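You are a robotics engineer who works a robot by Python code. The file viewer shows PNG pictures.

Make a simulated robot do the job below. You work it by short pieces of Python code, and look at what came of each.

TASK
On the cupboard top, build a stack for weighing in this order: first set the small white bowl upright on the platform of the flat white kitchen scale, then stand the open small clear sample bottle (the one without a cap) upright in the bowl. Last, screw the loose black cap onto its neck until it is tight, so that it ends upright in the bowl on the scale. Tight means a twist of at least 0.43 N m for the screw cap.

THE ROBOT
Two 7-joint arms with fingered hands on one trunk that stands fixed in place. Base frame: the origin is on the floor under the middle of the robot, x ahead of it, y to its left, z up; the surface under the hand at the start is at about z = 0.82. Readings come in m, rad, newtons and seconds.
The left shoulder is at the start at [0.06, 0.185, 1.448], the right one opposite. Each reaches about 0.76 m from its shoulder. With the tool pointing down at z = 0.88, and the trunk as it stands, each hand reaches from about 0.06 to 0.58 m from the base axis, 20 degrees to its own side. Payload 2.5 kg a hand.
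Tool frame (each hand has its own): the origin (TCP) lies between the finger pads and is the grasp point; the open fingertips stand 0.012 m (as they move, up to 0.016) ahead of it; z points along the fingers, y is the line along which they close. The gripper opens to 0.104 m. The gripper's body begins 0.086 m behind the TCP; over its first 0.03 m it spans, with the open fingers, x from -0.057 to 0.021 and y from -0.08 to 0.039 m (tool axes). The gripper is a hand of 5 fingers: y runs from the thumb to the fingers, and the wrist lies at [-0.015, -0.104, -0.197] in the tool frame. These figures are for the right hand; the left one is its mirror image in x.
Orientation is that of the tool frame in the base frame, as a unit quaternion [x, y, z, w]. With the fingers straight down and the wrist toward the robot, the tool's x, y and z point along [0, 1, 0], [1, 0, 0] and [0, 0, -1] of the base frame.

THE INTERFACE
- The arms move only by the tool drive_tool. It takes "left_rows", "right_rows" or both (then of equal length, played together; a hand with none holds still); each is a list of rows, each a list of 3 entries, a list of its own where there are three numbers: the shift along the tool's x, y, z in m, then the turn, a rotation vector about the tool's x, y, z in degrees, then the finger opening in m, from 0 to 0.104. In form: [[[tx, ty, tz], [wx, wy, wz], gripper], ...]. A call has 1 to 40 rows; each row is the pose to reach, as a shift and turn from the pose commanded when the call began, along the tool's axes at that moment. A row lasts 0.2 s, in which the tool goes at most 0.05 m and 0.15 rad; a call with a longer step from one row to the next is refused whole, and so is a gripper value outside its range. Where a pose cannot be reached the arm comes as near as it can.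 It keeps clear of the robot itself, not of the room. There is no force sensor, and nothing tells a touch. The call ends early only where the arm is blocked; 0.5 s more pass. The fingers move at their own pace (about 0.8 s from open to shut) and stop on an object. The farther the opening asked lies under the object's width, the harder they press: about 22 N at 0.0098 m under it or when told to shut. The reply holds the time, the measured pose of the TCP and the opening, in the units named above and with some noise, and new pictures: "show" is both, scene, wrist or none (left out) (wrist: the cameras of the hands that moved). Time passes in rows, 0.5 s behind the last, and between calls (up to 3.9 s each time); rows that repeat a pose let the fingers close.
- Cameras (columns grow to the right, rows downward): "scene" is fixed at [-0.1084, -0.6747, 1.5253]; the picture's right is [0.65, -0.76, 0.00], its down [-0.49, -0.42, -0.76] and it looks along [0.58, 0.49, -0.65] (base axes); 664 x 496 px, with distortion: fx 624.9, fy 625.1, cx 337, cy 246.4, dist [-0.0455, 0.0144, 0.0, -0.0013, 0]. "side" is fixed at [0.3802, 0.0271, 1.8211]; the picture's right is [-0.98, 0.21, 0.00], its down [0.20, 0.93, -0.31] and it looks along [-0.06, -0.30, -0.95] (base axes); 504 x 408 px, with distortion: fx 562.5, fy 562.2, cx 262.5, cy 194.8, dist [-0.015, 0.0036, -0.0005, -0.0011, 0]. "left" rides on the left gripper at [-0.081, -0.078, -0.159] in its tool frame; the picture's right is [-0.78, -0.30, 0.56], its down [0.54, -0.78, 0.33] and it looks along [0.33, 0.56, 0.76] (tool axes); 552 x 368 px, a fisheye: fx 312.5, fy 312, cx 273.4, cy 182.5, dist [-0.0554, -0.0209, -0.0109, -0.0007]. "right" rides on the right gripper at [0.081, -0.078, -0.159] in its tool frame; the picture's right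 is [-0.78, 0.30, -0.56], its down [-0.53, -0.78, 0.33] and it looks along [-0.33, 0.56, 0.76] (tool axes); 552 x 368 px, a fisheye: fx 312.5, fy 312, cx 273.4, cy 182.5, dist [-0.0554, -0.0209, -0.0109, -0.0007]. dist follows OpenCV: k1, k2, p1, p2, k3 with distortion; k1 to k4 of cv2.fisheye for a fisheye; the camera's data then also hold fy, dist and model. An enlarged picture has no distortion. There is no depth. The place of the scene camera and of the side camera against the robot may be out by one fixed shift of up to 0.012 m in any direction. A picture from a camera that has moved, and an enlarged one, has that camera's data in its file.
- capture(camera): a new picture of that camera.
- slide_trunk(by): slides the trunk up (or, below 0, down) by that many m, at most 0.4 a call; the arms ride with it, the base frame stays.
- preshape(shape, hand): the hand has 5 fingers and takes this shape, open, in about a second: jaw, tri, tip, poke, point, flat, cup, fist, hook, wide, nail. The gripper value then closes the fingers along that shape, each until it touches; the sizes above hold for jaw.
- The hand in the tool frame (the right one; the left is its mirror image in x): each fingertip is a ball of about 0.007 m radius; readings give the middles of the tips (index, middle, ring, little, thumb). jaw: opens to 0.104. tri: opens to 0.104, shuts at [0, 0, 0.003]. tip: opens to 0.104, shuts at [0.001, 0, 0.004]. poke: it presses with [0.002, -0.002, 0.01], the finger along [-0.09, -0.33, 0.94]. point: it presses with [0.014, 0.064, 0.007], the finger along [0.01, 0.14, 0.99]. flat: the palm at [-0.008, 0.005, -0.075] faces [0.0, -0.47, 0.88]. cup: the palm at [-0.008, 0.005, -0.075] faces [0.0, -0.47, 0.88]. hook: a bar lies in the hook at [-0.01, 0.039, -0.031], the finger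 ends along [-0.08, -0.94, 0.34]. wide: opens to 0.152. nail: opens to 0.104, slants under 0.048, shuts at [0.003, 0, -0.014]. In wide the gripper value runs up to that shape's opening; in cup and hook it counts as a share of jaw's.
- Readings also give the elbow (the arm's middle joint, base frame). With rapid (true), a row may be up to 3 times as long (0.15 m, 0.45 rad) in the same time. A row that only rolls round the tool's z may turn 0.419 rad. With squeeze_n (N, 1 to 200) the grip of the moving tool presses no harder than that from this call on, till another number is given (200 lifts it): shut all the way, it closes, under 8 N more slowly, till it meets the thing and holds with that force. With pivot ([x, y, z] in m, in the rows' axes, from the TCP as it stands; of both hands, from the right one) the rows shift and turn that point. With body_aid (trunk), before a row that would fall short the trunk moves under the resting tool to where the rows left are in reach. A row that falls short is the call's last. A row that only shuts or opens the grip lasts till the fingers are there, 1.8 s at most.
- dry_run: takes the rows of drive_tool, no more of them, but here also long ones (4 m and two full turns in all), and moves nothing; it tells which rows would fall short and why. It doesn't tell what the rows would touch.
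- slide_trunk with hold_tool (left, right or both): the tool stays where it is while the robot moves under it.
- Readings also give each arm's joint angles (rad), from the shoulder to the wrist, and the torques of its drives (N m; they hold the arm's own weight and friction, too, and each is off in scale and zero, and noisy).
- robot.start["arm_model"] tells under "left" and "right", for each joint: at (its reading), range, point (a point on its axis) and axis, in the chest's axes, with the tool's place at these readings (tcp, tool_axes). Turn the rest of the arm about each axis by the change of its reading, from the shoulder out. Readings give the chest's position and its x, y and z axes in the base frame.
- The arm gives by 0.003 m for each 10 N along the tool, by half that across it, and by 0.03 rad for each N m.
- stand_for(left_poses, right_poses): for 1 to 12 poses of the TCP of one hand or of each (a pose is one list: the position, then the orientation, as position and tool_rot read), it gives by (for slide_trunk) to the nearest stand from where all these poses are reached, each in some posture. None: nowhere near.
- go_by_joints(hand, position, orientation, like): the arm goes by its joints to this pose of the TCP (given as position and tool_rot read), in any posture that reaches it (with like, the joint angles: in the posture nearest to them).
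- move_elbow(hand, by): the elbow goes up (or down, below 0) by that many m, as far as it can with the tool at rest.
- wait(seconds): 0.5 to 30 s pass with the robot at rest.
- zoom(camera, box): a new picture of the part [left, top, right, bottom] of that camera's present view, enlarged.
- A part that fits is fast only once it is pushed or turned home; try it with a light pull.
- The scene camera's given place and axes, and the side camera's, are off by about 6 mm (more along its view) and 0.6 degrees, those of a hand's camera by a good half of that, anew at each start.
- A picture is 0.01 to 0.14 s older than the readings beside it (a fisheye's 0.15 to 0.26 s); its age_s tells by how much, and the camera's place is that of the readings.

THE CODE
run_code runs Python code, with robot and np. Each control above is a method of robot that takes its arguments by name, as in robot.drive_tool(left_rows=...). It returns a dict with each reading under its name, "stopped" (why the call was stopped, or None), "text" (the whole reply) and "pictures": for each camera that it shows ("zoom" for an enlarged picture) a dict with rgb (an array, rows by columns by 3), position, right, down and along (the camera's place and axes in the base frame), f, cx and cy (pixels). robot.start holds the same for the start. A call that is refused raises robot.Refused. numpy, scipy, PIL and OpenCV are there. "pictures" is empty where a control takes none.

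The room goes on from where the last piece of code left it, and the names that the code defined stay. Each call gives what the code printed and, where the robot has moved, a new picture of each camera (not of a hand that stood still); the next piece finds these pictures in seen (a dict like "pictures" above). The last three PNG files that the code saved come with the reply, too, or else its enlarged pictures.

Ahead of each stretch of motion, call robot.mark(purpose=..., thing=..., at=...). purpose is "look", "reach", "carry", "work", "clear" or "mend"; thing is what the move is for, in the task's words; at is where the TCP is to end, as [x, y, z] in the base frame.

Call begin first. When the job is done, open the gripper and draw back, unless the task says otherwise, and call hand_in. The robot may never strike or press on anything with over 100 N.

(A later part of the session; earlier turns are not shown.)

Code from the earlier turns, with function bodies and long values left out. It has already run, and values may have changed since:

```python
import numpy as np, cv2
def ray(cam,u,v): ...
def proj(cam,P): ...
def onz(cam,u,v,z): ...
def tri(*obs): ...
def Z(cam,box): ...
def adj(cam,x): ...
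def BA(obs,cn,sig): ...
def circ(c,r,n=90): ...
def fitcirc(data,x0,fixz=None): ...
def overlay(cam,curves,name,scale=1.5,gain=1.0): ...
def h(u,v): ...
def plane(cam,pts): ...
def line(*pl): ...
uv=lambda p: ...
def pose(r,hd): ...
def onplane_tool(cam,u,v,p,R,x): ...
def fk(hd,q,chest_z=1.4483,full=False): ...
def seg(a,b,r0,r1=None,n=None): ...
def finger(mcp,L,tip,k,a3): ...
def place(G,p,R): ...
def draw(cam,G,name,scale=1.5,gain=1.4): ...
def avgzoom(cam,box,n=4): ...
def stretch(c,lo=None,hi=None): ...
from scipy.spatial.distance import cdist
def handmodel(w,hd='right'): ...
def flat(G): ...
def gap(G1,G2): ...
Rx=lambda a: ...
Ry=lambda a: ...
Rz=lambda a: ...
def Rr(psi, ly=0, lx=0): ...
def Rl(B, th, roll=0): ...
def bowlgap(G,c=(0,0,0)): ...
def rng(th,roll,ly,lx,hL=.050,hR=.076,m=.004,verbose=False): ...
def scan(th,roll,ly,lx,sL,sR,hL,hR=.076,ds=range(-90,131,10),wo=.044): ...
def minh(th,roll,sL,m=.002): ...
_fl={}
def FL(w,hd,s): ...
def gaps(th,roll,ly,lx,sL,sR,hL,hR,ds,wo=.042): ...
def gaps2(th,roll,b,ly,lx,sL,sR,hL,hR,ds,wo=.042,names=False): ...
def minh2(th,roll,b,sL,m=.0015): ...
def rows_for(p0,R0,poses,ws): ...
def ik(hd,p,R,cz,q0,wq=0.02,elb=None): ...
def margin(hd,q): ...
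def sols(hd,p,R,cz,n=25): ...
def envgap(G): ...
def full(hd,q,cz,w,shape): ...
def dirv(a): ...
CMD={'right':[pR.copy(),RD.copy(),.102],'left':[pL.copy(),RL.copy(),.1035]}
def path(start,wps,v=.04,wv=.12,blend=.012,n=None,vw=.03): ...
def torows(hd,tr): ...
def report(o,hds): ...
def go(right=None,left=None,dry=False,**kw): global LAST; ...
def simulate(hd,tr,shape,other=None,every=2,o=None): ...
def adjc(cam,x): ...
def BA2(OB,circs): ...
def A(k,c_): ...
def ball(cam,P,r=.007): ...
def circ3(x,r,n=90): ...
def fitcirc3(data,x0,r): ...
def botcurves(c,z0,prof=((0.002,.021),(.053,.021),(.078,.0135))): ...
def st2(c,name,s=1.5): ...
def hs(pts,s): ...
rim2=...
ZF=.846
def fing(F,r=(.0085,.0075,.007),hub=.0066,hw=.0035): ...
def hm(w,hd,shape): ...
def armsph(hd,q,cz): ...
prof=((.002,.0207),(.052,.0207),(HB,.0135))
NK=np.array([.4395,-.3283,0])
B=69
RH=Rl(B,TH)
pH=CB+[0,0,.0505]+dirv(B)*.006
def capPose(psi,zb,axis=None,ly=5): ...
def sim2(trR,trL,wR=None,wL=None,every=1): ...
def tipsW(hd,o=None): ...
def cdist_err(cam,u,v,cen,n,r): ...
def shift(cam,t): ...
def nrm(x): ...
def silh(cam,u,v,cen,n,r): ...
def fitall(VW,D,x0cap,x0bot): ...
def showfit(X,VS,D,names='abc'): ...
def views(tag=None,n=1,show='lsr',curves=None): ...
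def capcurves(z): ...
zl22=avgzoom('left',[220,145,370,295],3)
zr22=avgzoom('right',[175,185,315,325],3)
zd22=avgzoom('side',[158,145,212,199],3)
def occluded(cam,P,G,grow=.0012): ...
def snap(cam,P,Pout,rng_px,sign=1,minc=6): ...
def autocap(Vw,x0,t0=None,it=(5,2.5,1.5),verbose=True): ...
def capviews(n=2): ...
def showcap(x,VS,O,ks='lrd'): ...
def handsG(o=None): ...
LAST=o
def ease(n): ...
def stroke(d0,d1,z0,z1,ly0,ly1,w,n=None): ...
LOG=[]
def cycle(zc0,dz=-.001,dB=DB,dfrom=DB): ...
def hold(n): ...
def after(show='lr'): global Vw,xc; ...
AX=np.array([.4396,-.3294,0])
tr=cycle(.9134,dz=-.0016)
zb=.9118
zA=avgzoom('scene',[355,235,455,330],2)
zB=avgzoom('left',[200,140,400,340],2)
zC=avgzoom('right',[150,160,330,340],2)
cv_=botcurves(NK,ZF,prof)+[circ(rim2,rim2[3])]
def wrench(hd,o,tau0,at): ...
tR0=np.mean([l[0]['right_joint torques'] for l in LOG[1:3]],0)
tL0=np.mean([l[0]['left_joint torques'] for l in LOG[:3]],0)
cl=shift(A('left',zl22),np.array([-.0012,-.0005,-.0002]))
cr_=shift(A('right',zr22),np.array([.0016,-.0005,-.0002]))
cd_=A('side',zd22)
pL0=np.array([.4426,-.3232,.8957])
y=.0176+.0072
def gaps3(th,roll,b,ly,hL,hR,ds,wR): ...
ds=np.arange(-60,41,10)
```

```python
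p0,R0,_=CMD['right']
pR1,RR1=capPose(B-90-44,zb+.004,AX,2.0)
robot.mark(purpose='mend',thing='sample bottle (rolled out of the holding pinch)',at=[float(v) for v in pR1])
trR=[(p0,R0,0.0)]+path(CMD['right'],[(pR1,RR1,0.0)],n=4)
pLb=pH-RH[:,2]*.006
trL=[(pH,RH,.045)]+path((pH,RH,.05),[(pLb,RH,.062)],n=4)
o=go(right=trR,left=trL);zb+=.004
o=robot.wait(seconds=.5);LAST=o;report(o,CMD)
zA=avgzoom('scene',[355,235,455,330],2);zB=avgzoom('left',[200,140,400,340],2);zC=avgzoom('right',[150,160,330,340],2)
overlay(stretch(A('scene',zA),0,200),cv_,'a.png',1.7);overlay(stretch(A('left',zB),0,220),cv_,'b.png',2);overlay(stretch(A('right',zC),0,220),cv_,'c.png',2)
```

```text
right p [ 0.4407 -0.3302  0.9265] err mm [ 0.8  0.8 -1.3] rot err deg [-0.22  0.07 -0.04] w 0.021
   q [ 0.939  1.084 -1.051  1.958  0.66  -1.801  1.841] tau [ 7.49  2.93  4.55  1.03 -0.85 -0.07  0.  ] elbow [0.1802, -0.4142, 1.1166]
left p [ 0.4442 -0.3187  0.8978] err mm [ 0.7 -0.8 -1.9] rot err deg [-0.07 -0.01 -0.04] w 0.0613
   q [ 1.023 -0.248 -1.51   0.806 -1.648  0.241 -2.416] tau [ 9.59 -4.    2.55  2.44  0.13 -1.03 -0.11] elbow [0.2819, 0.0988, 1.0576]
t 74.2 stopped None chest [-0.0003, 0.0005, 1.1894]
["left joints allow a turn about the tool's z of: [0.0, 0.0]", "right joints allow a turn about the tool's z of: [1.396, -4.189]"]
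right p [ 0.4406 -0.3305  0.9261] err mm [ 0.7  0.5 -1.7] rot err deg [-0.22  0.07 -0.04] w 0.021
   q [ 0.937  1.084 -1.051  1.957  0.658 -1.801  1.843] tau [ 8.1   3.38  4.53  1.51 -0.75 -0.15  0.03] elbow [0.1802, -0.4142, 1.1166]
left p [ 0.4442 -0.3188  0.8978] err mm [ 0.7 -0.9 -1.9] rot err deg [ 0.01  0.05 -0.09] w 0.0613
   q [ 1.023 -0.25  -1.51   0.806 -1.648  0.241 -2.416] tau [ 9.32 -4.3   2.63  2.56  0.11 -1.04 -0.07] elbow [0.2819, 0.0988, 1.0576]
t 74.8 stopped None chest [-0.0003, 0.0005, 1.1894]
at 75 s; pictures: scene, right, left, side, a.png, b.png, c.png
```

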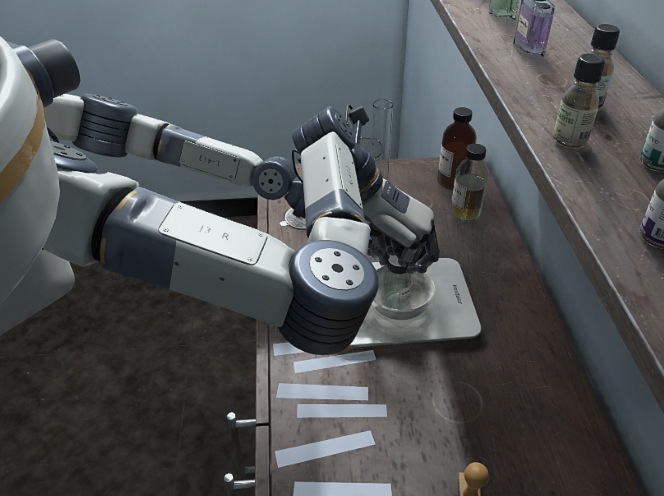

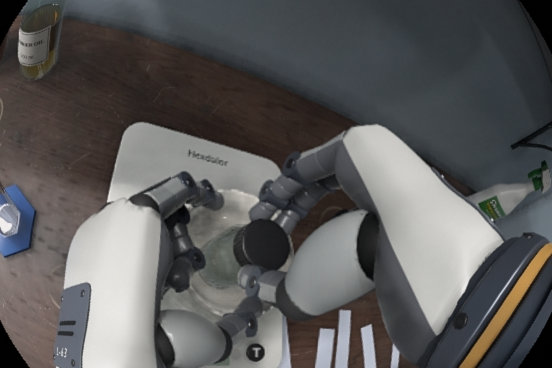

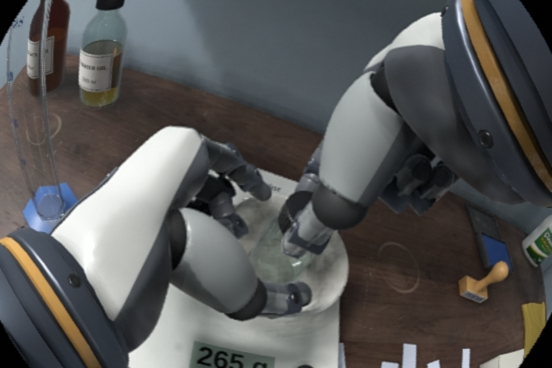

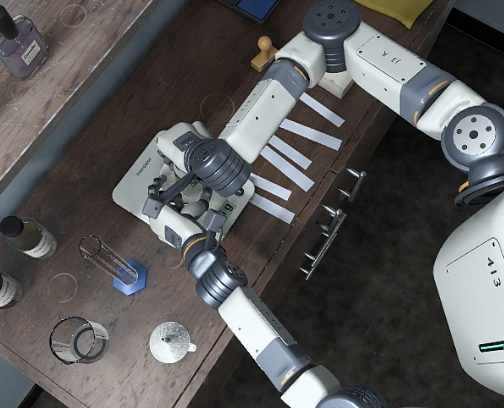

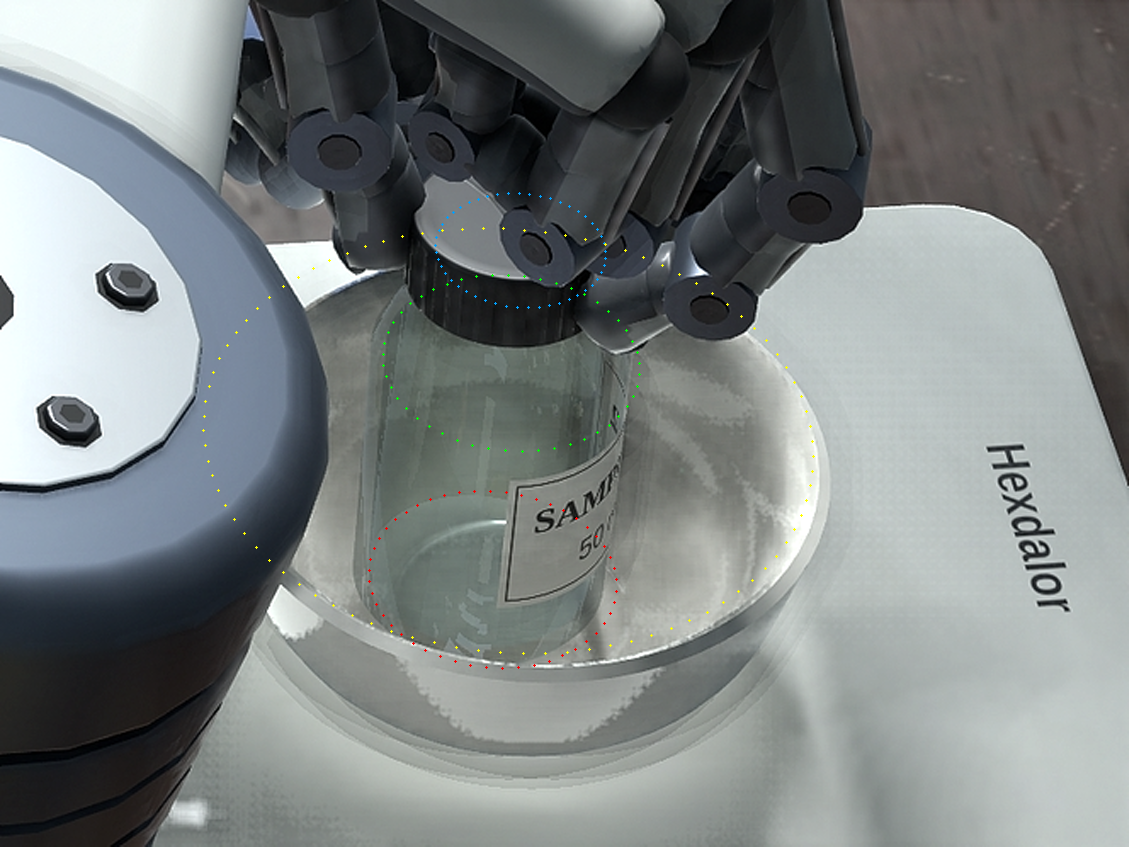

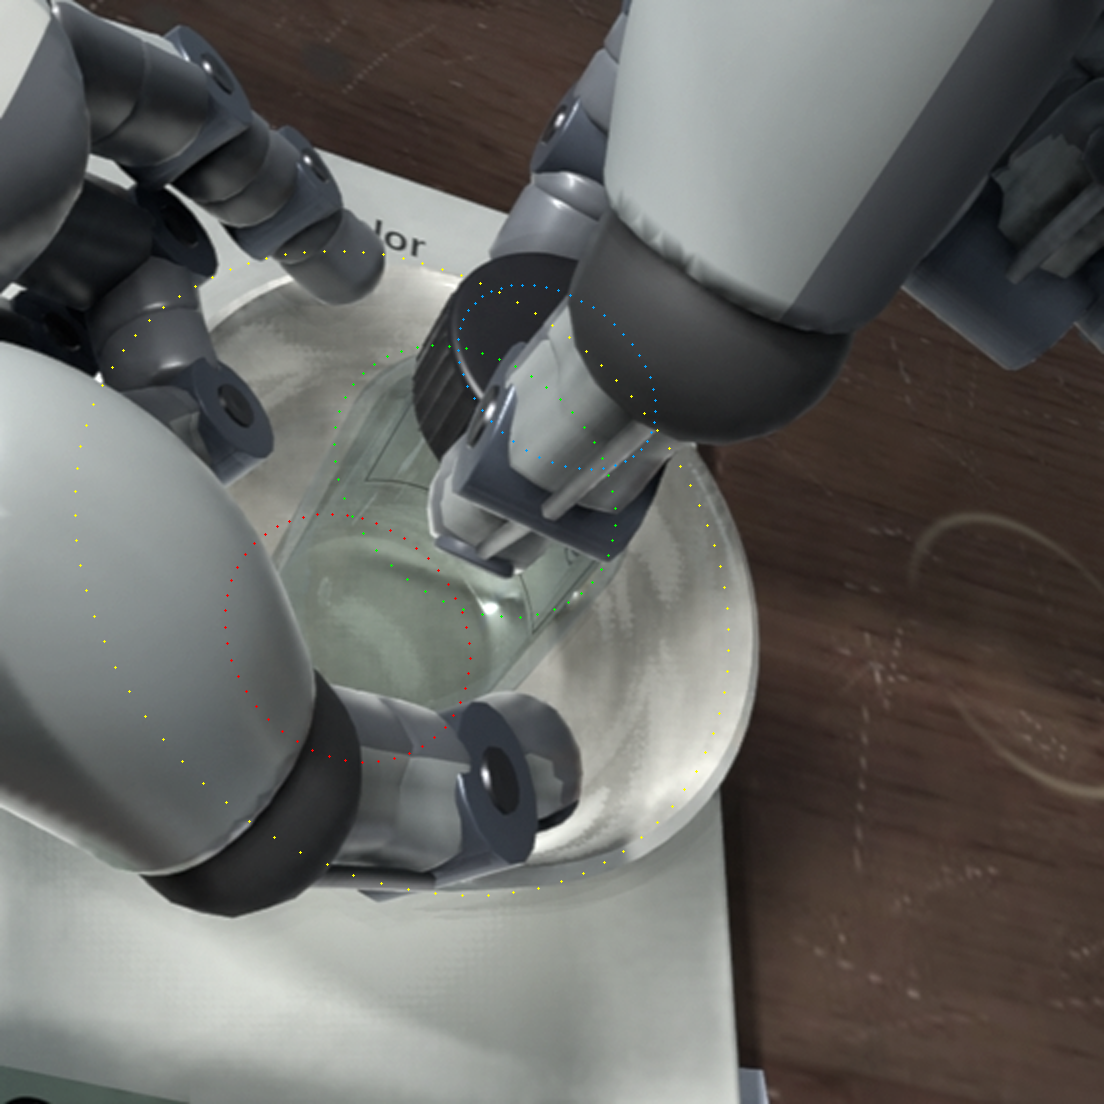

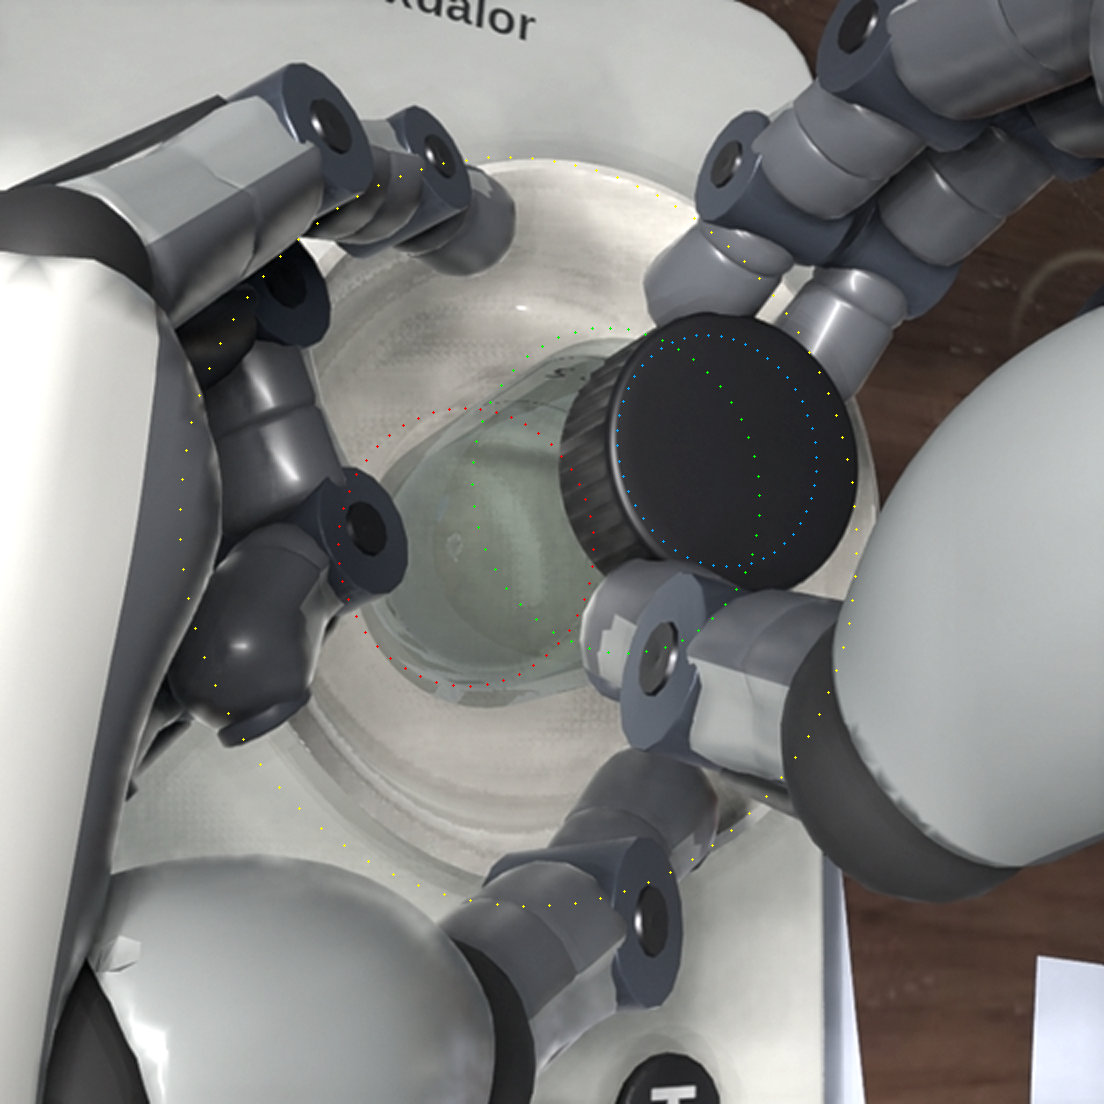

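```python
VW={'l':A('left',zB),'r':A('right',zC),'s':A('scene',zA)}
D={'l':dict(s=2,rim=[(215,325),(270,280),(400,258),(455,275),(700,455),(740,540),(758,640),(745,740),(705,810),(640,860),(560,884)],
   top=[(470,275),(520,254),(570,260)],bot=[(412,385),(420,425),(438,455)],bev=[(452,330),(462,370),(480,398)],body=[(280,550),(335,440),(505,672),(590,600)]),
 'r':dict(s=2,rim=[(480,162),(540,158),(620,172),(690,207),(865,430),(878,510),(765,812),(310,245)],
   top=[(670,320),(725,312),(790,335),(838,390),(857,460),(848,525),(815,570),(780,589)],bot=[(575,405),(560,460),(568,520),(592,568)],bev=[(640,350),(616,410),(615,470),(635,525)],body=[(420,440),(490,398),(530,700),(580,688)]),
 's':dict(s=1.7,rim=[(770,352),(815,410),(830,475),(815,545),(765,610),(680,660),(560,680),(450,668),(360,632),(290,580),(310,305),(370,270)],
   bot=[(410,295),(450,333),(510,346),(570,337)],bev=[(422,238),(460,268),(510,278)],body=[(370,400),(357,560),(628,400),(605,620)])}
X,mouth,VS=fitall(VW,D,[*NK[:2],.915],NK)
xr,e=fitcirc3([(VS[k],hs(D[k]['rim'],D[k]['s'])) for k in VS],np.r_[X[9:11],rim2[2],0,0],.0497);print('rim',xr[:3],np.degrees(xr[3:]),e)
showfit(X,VS,D)
```

```text
cap bottom [ 0.4382 -0.3278  0.9159] tilt [-2.2  3.9] +- [0.7 0.8] H 0.0135
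bottle [ 0.4377 -0.327 ] tilt [-1.4  1.9] +- [0.7 0.5] mouth [ 0.4386 -0.3264  0.9225] rim [ 0.4378 -0.3335] shifts [[ 0.0126  0.57    1.5951]
 [-0.7911 -2.4746 -1.7146]
 [ 0.0175  0.0429  0.0037]] rms 1.5578224229264699
rim [ 0.438  -0.3335  0.8809] [0.5699 0.6478] 0.0006296595195851018
at 75 s; pictures: a.png, b.png, c.png
```

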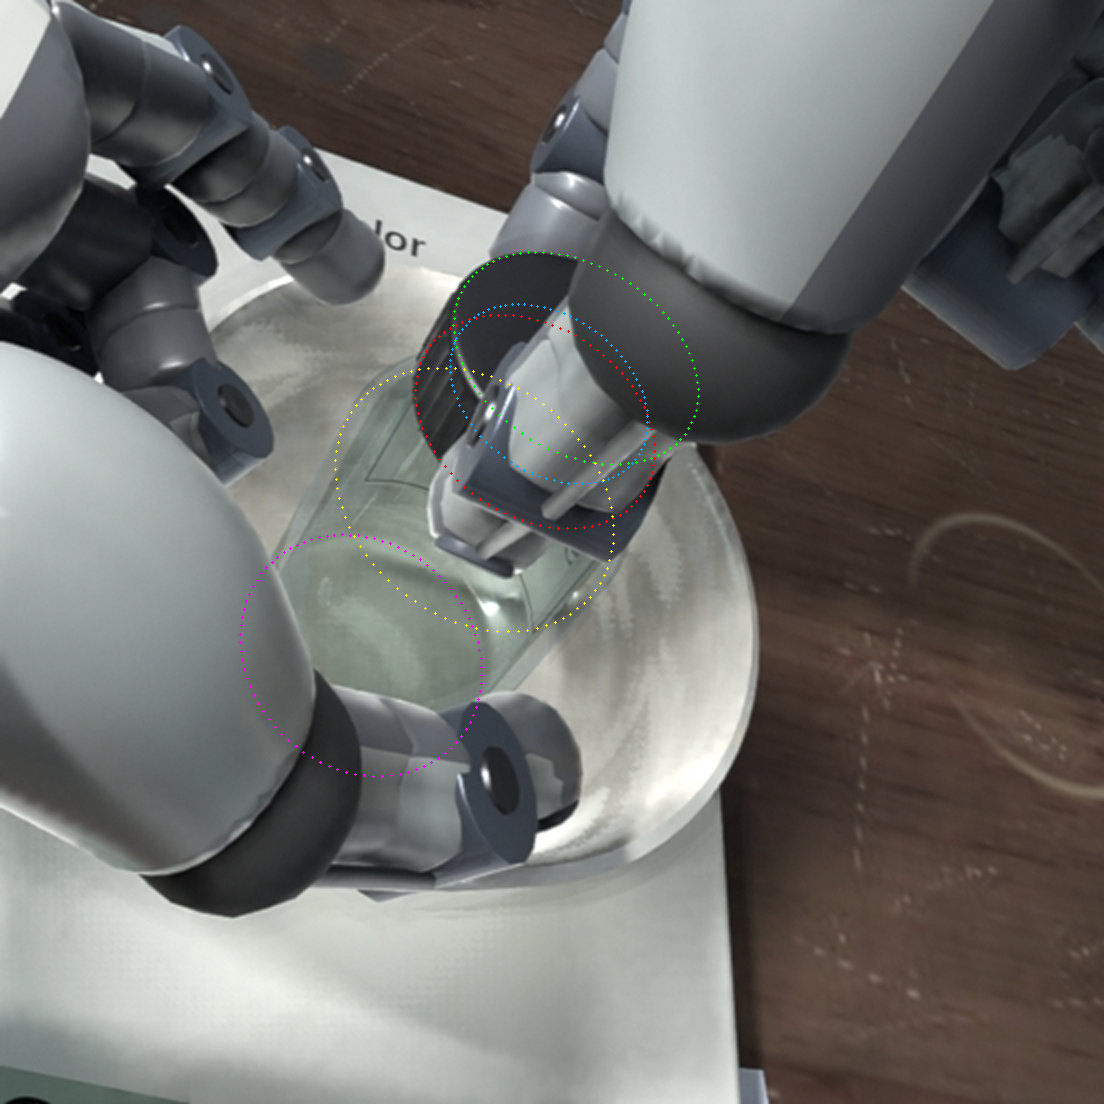

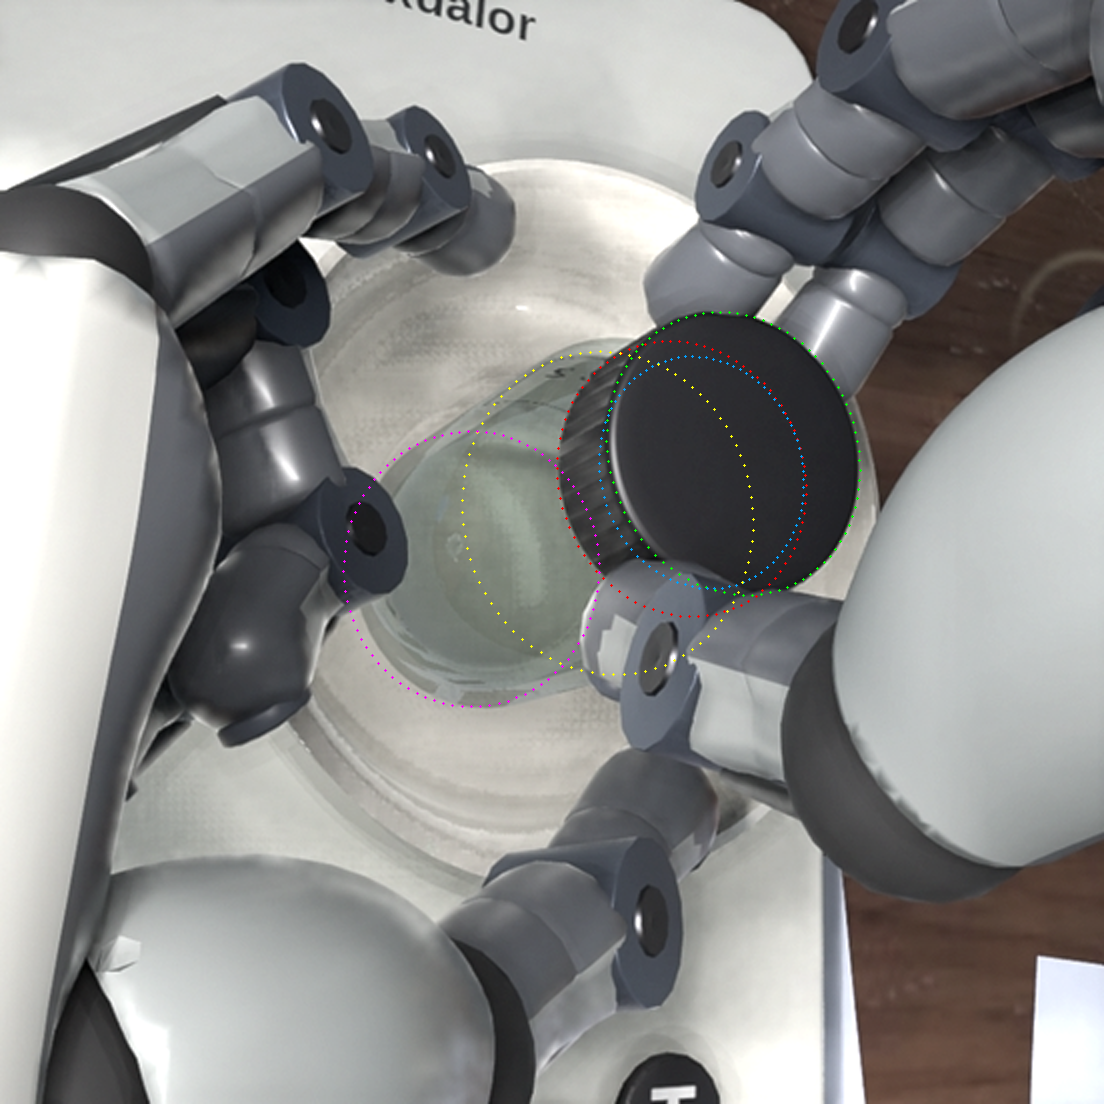

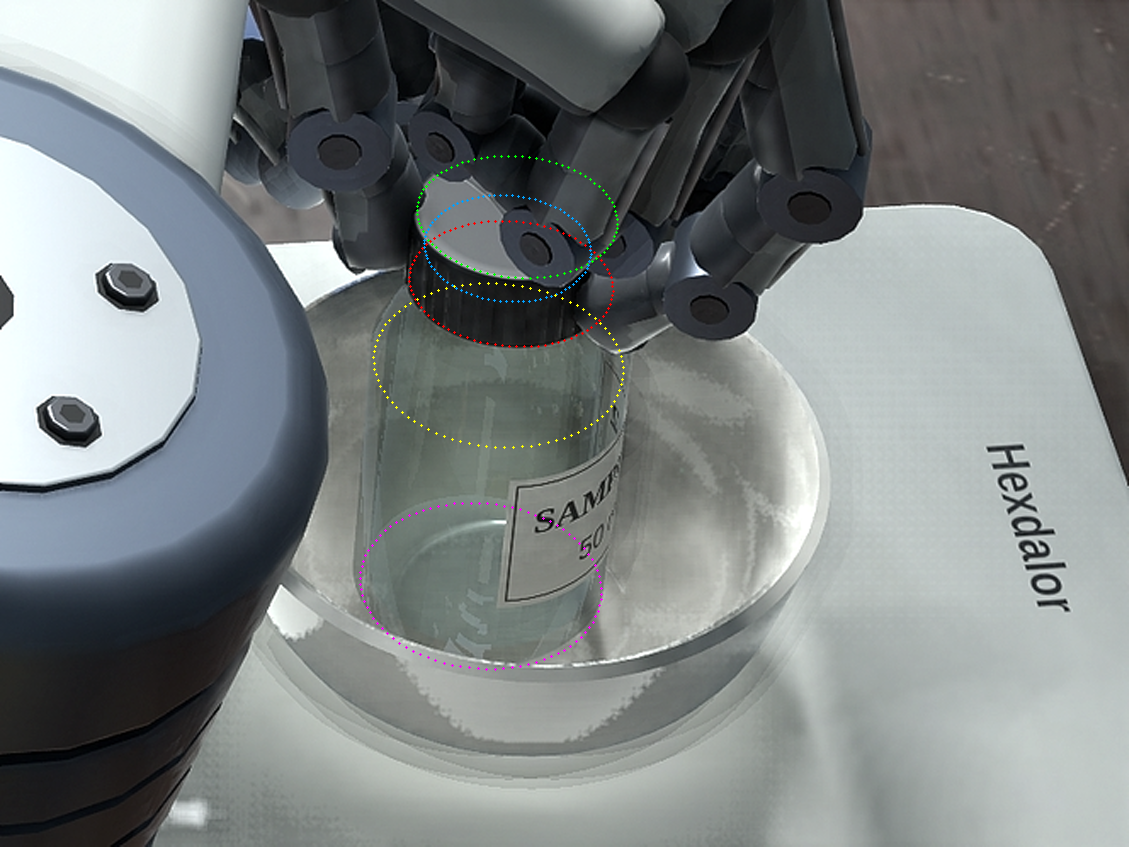

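```python
p0,R0,_=CMD['right']
capT=R0.T@(X[:3]-p0);print(capT)
BW=np.array([.4380,-.3335,0]);rim2[:2]=BW[:2];NK=BW.copy();CB=NK+[0,0,ZF]
AX=BW+[.0006,.0002,0]
pa,Ra=capPose(B-90-38,X[2]+.0003,AX,1.0);pb_,Rb_=capPose(B-90-34,.9125,AX,1.0)
robot.mark(purpose='mend',thing='sample bottle (seat it in the middle of the bowl)',at=[float(v) for v in pb_])
o=go(right=path(CMD['right'],[(pa,Ra,0),(pb_,Rb_,0)],n=6,blend=.003))
Vw=capviews()
xc,VS,O=autocap(Vw,[*AX[:2],.913,0,0],{'l':[-.001,.0006,.0006]})
zA=avgzoom('scene',[355,235,455,330],2);zB=avgzoom('left',[200,140,400,368],1);zC=avgzoom('right',[150,160,330,340],2)
cv_=botcurves(NK,ZF,prof)+[circ(rim2,rim2[3])]
overlay(stretch(A('scene',zA),0,200),cv_,'a.png',1.7);overlay(stretch(A('left',zB),0,220),cv_,'b.png',1.6);overlay(stretch(A('right',zC),0,220),cv_,'c.png',1.6)
```

```text
[-0.0005 -0.0036  0.0118]
right p [ 0.4423 -0.3365  0.923 ] err mm [ 1.3 -0.4 -1.3] rot err deg [-0.11  0.12 -0.09] w 0.021
   q [ 0.916  1.159 -1.052  1.983  0.665 -1.658  1.689] tau [ 6.68  3.38  3.93  1.5  -0.67  0.05 -0.05] elbow [0.1658, -0.4255, 1.1258]
t 76.3 stopped None chest [-0.0004, 0.0005, 1.1895]
["right joints allow a turn about the tool's z of: [1.571, -4.014]"]
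cap bottom [ 0.4388 -0.3338  0.9147] tilt [-0.9  1.9] rim [ 0.4375 -0.3342] med res 0.35 {'l': ((15, 11, 23), [-0.0, -0.2, 1.9]), 'r': ((32, 18, 12), [-0.4, -1.3, 0.5]), 's': ((2, 27, 19), [0.5, -0.2, 0.2]), 'd': ((8, 7, 7), [-0.4, 0.4, -0.1])}
at 76 s; pictures: scene, right, side, a.png, b.png, c.png
```

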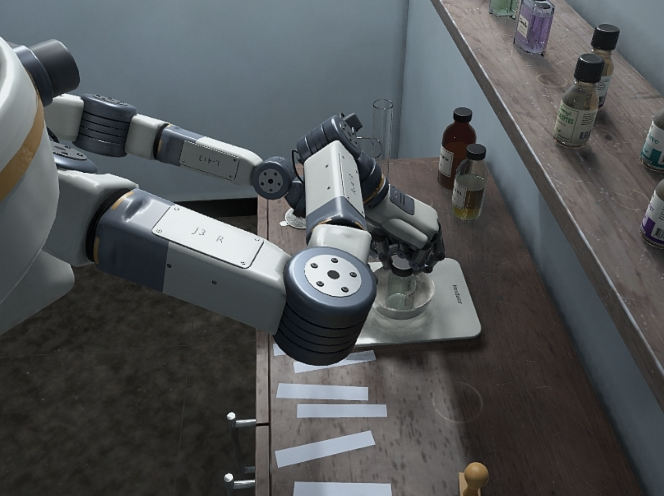

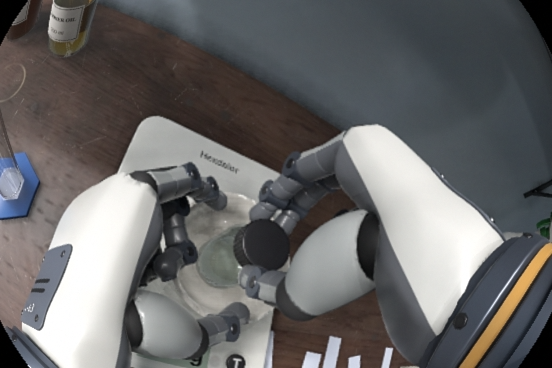

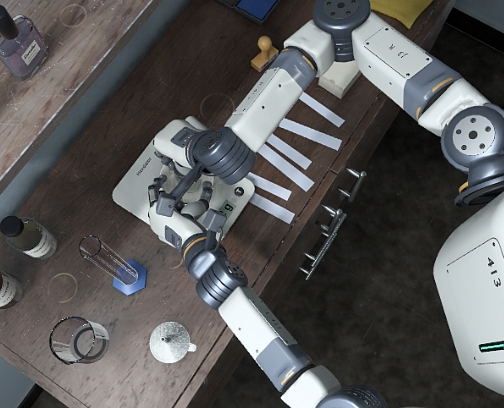

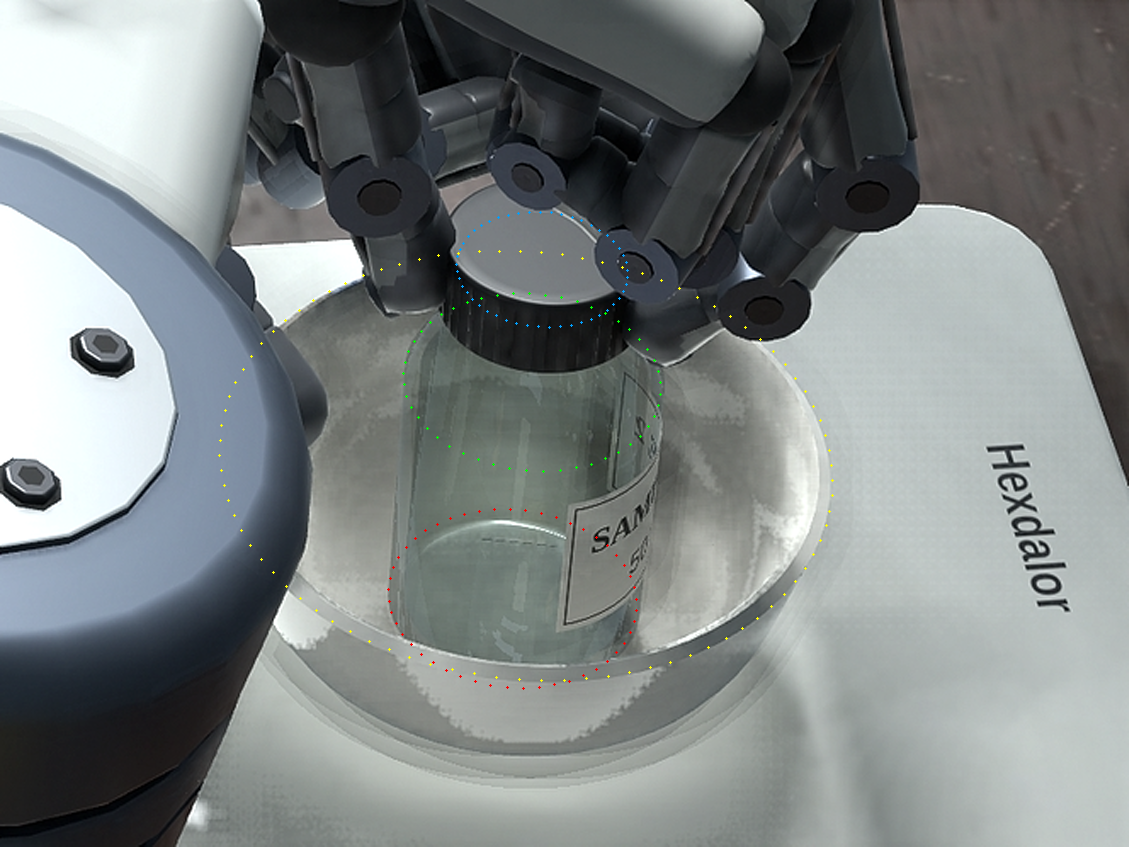

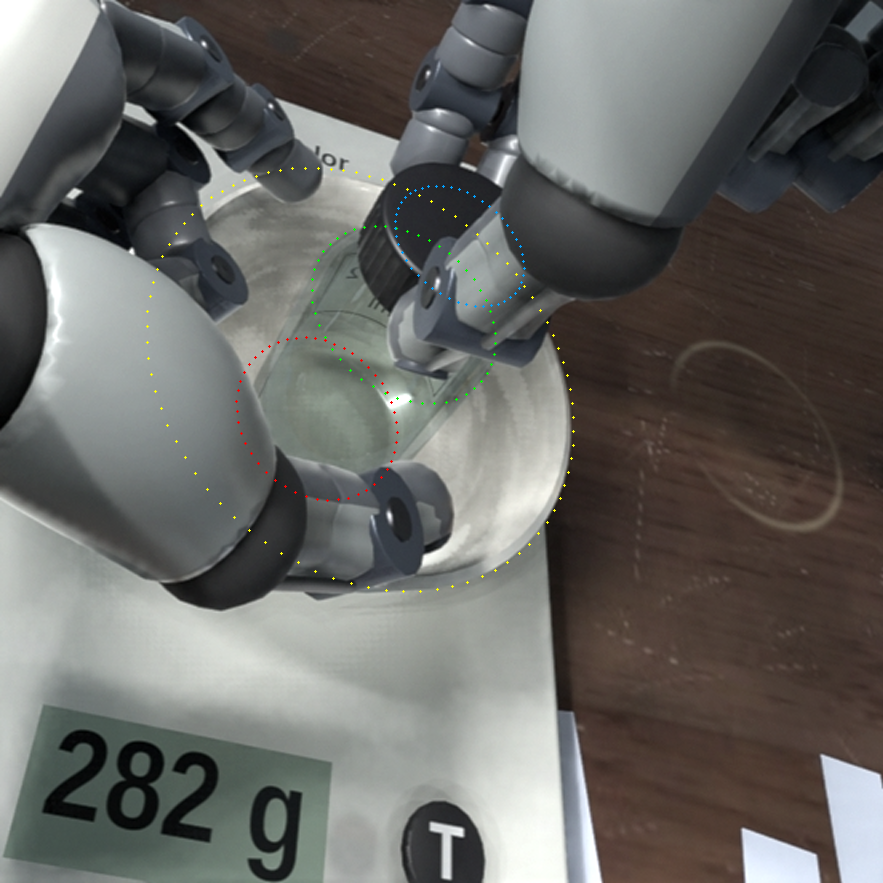

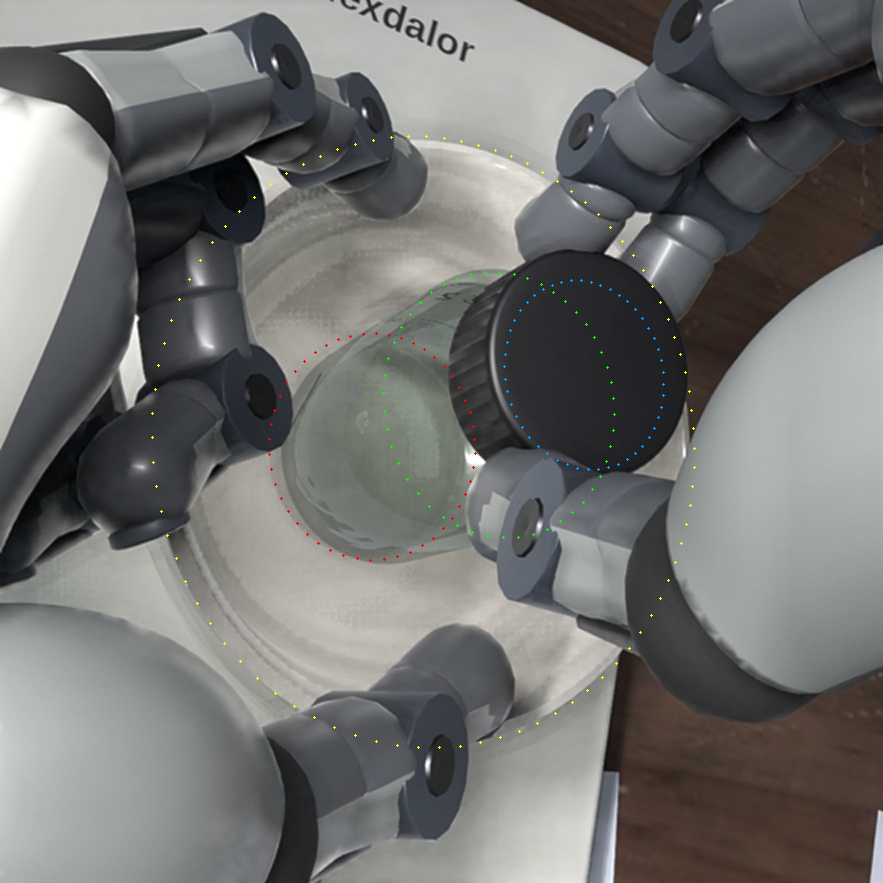

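```python
NK=np.array([.4378,-.3340,0]);BW=np.array([.4376,-.3340,0]);rim2[:2]=BW[:2];CB=NK+[0,0,ZF]
TH=38;RH=Rl(B,TH);pH=CB+[0,0,.0472]+dirv(B)*.0012
p0,R0,_=CMD['right']
AX=NK+[-.0008,-.0003,0];capT=np.array([0,-.0018,.0112]);LY=13;DA=4
ZC=.9142
def lp(d0,d1,z0,z1,l0,l1,w,n):return [(*capPose(B-90+d0+(d1-d0)*u,z0+(z1-z0)*u,AX,l0+(l1-l0)*min(1,u*1.6)),w) for u in ease(n)]
back=path((p0,R0,.041),[(*capPose(B-90-22,ZC,AX,10),.041),(*capPose(B-90+DA,ZC,AX,LY),.040)],n=7,blend=.005)
trR=[(p0,R0,.041)]+back+[back[-1]]*1
trL=[tuple(CMD['left'])]*3+path(CMD['left'],[(pH,RH,.054)],n=6)
sim2(trR,trL)
GLh=place(hm(.035,'left','tip'),pH,RH)
q=np.array(LAST['right_joint angles']);out=[]
for d in range(5,-51,-5):
    p,R=capPose(B-90+d,ZC-.003,AX,LY);q,e=ik('right',p,R,1.1895,q);G=full('right',q,1.1895,.025,'tri')
    out.append('%d:%.0f/%.0f'%(d,1e3*gap({k:G[k] for k in('idx','mid','thumb')},GLh)[0],1e3*gap({k:G[k] for k in('fore','j6','wrist','cam')},GLh)[0]))
print(' '.join(out))
go(right=trR,left=trL,dry=True)
```

```text
0 0.0000 0.0001 RL 0.0136 thumb/thumb Lenv 0.062 palm/cyl bowl L 0.0103 thumb R 0.035 [ 1.03 -0.24 -1.52  0.82 -1.68  0.24 -2.37]
1 0.0000 0.0000 RL 0.0132 thumb/thumb Lenv 0.062 palm/cyl bowl L 0.0103 thumb R 0.035 [ 1.03 -0.24 -1.52  0.82 -1.68  0.24 -2.37]
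2 0.0000 0.0000 RL 0.0126 thumb/thumb Lenv 0.062 palm/cyl bowl L 0.0103 thumb R 0.035 [ 1.03 -0.24 -1.52  0.82 -1.68  0.24 -2.37]
3 0.0000 0.0000 RL 0.0125 thumb/thumb Lenv 0.063 palm/cyl bowl L 0.0101 thumb R 0.035 [ 1.04 -0.25 -1.53  0.82 -1.7   0.24 -2.34]
4 0.0000 0.0001 RL 0.0116 idx/idx Lenv 0.065 palm/cyl bowl L 0.0081 curl R 0.035 [ 1.05 -0.27 -1.56  0.81 -1.75  0.24 -2.27]
5 0.0001 0.0001 RL 0.0084 idx/idx Lenv 0.068 palm/cyl bowl L 0.0059 curl R 0.035 [ 1.06 -0.28 -1.57  0.8  -1.81  0.25 -2.21]
6 0.0001 0.0000 RL 0.0074 idx/idx Lenv 0.071 palm/cyl bowl L 0.0041 curl R 0.035 [ 1.07 -0.3  -1.58  0.78 -1.85  0.26 -2.16]
7 0.0000 0.0000 RL 0.0059 idx/idx Lenv 0.074 palm/cyl bowl L 0.0031 curl R 0.035 [ 1.08 -0.32 -1.59  0.77 -1.89  0.27 -2.13]
8 0.0000 0.0001 RL 0.0051 idx/idx Lenv 0.075 palm/cyl bowl L 0.0029 curl R 0.035 [ 1.08 -0.33 -1.59  0.76 -1.91  0.28 -2.11]
5:3/22 0:5/18 -5:6/12 -10:6/7 -15:6/5 -20:7/7 -25:6/11 -30:6/17 -35:6/21 -40:7/20 -45:7/12 -50:8/4
every row is in reach
left fingertips at the last pose, as now bent (base frame): [[0.474, -0.349, 0.89], [0.451, -0.292, 0.915], [0.454, -0.275, 0.907], [0.457, -0.263, 0.902], [0.403, -0.321, 0.891]]
right fingertips at the last pose, as now bent (base frame): [[0.456, -0.332, 0.923], [0.451, -0.349, 0.918], [0.423, -0.373, 0.983], [0.419, -0.385, 0.985], [0.416, -0.33, 0.921]]
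at 76 s; pictures: scene, side
```

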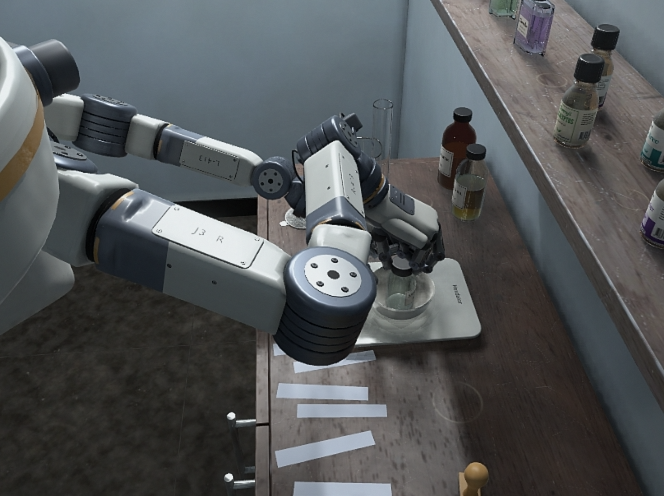

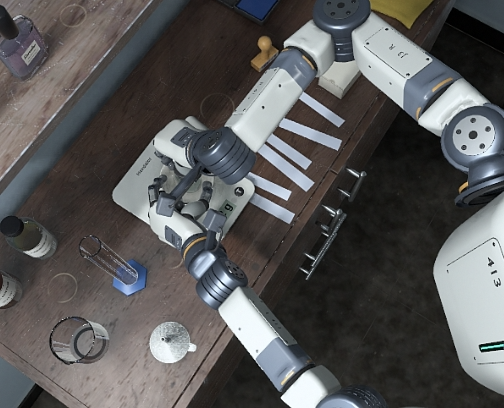

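```python
trR=[(p,R,.044 if i<6 else .041) for i,(p,R,w) in enumerate(trR)]
robot.mark(purpose='mend',thing='sample bottle (hold it anew, deeper)',at=[float(v) for v in pH])
o=go(right=trR,left=trL)
print(o['left_fingertips'],o['right_fingertips'])
Vw=capviews()
xc,VS,O=autocap(Vw,[*NK[:2],.9138,0,0],{'l':[-.001,.0006,.0006]})
zB=avgzoom('left',[200,140,400,368],1)
tl=tipsW('left');
def BL(P,c):return np.array([(P-c)@dirv(B),(P-c)@dirv(B-90),P[2]-ZF])
print('left tips back/lat/h',BL(tl[0],xc[:3]),BL(tl[4],xc[:3]))
for k,nm in zip('drs','abc'):
    overlay(stretch(VS[k],0,220),[circ3(xc[:5],.0162,50),circ([*xc[:2],ZF+.044],.0207,60),np.vstack([ball(VS[k],tl[i]) for i in(0,4)])],nm+'.png',2 if k!='s' else 1.6)
```

```text
right p [ 0.4389 -0.3374  0.9234] err mm [ 0.9 -0.2 -1.7] rot err deg [ 0.19 -0.15  0.13] w 0.0413
   q [ 0.761  1.536 -1.035  1.974  1.019 -0.742  1.045] tau [ 5.56  4.71  5.07  0.92 -0.4   0.51  0.06] elbow [0.0861, -0.4547, 1.1784]
left p [ 0.4395 -0.333   0.8923] err mm [ 1.3 -0.1 -0.9] rot err deg [-0.01 -0.12 -0.26] w 0.055
   q [ 1.079 -0.333 -1.597  0.744 -1.857  0.272 -2.164] tau [ 8.94 -3.29  2.46  2.18  0.06 -1.21 -0.14] elbow [0.2796, 0.0784, 1.0705]
t 79.3 stopped None chest [-0.0003, 0.0004, 1.1894]
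["left joints allow a turn about the tool's z of: [0.0, -0.175]", "right joints allow a turn about the tool's z of: [2.618, -0.175]"]
[[-0.0002, 0.0339, 0.0037], [0.0084, -0.0039, -0.0472], [0.0248, -0.0067, -0.0537], [0.0353, -0.0082, -0.0618], [0.0001, -0.0352, 0.0026]] [[0.0084, 0.0282, 0.0041], [-0.0093, 0.028, 0.0044], [-0.0253, -0.0073, -0.0548], [-0.0355, -0.0081, -0.0619], [-0.0002, -0.0281, 0.002]]
cap bottom [ 0.4359 -0.3357  0.9132] tilt [ 1.2 -0.2] rim [ 0.4373 -0.3324] med res 0.33 {'l': ((33, 23, 9), [-0.3, 2.2, 0.7]), 'r': ((26, 22, 17), [0.3, -0.3, -1.4]), 's': ((2, 24, 15), [0.2, -0.6, -0.0]), 'd': ((31, 24, 28), [-0.2, 0.3, -0.2])}
left tips back/lat/h [0.0006 0.0363 0.0442] [ 0.002  -0.0328  0.0445]
at 79 s; pictures: scene, right, left, side, a.png, b.png, c.png
```

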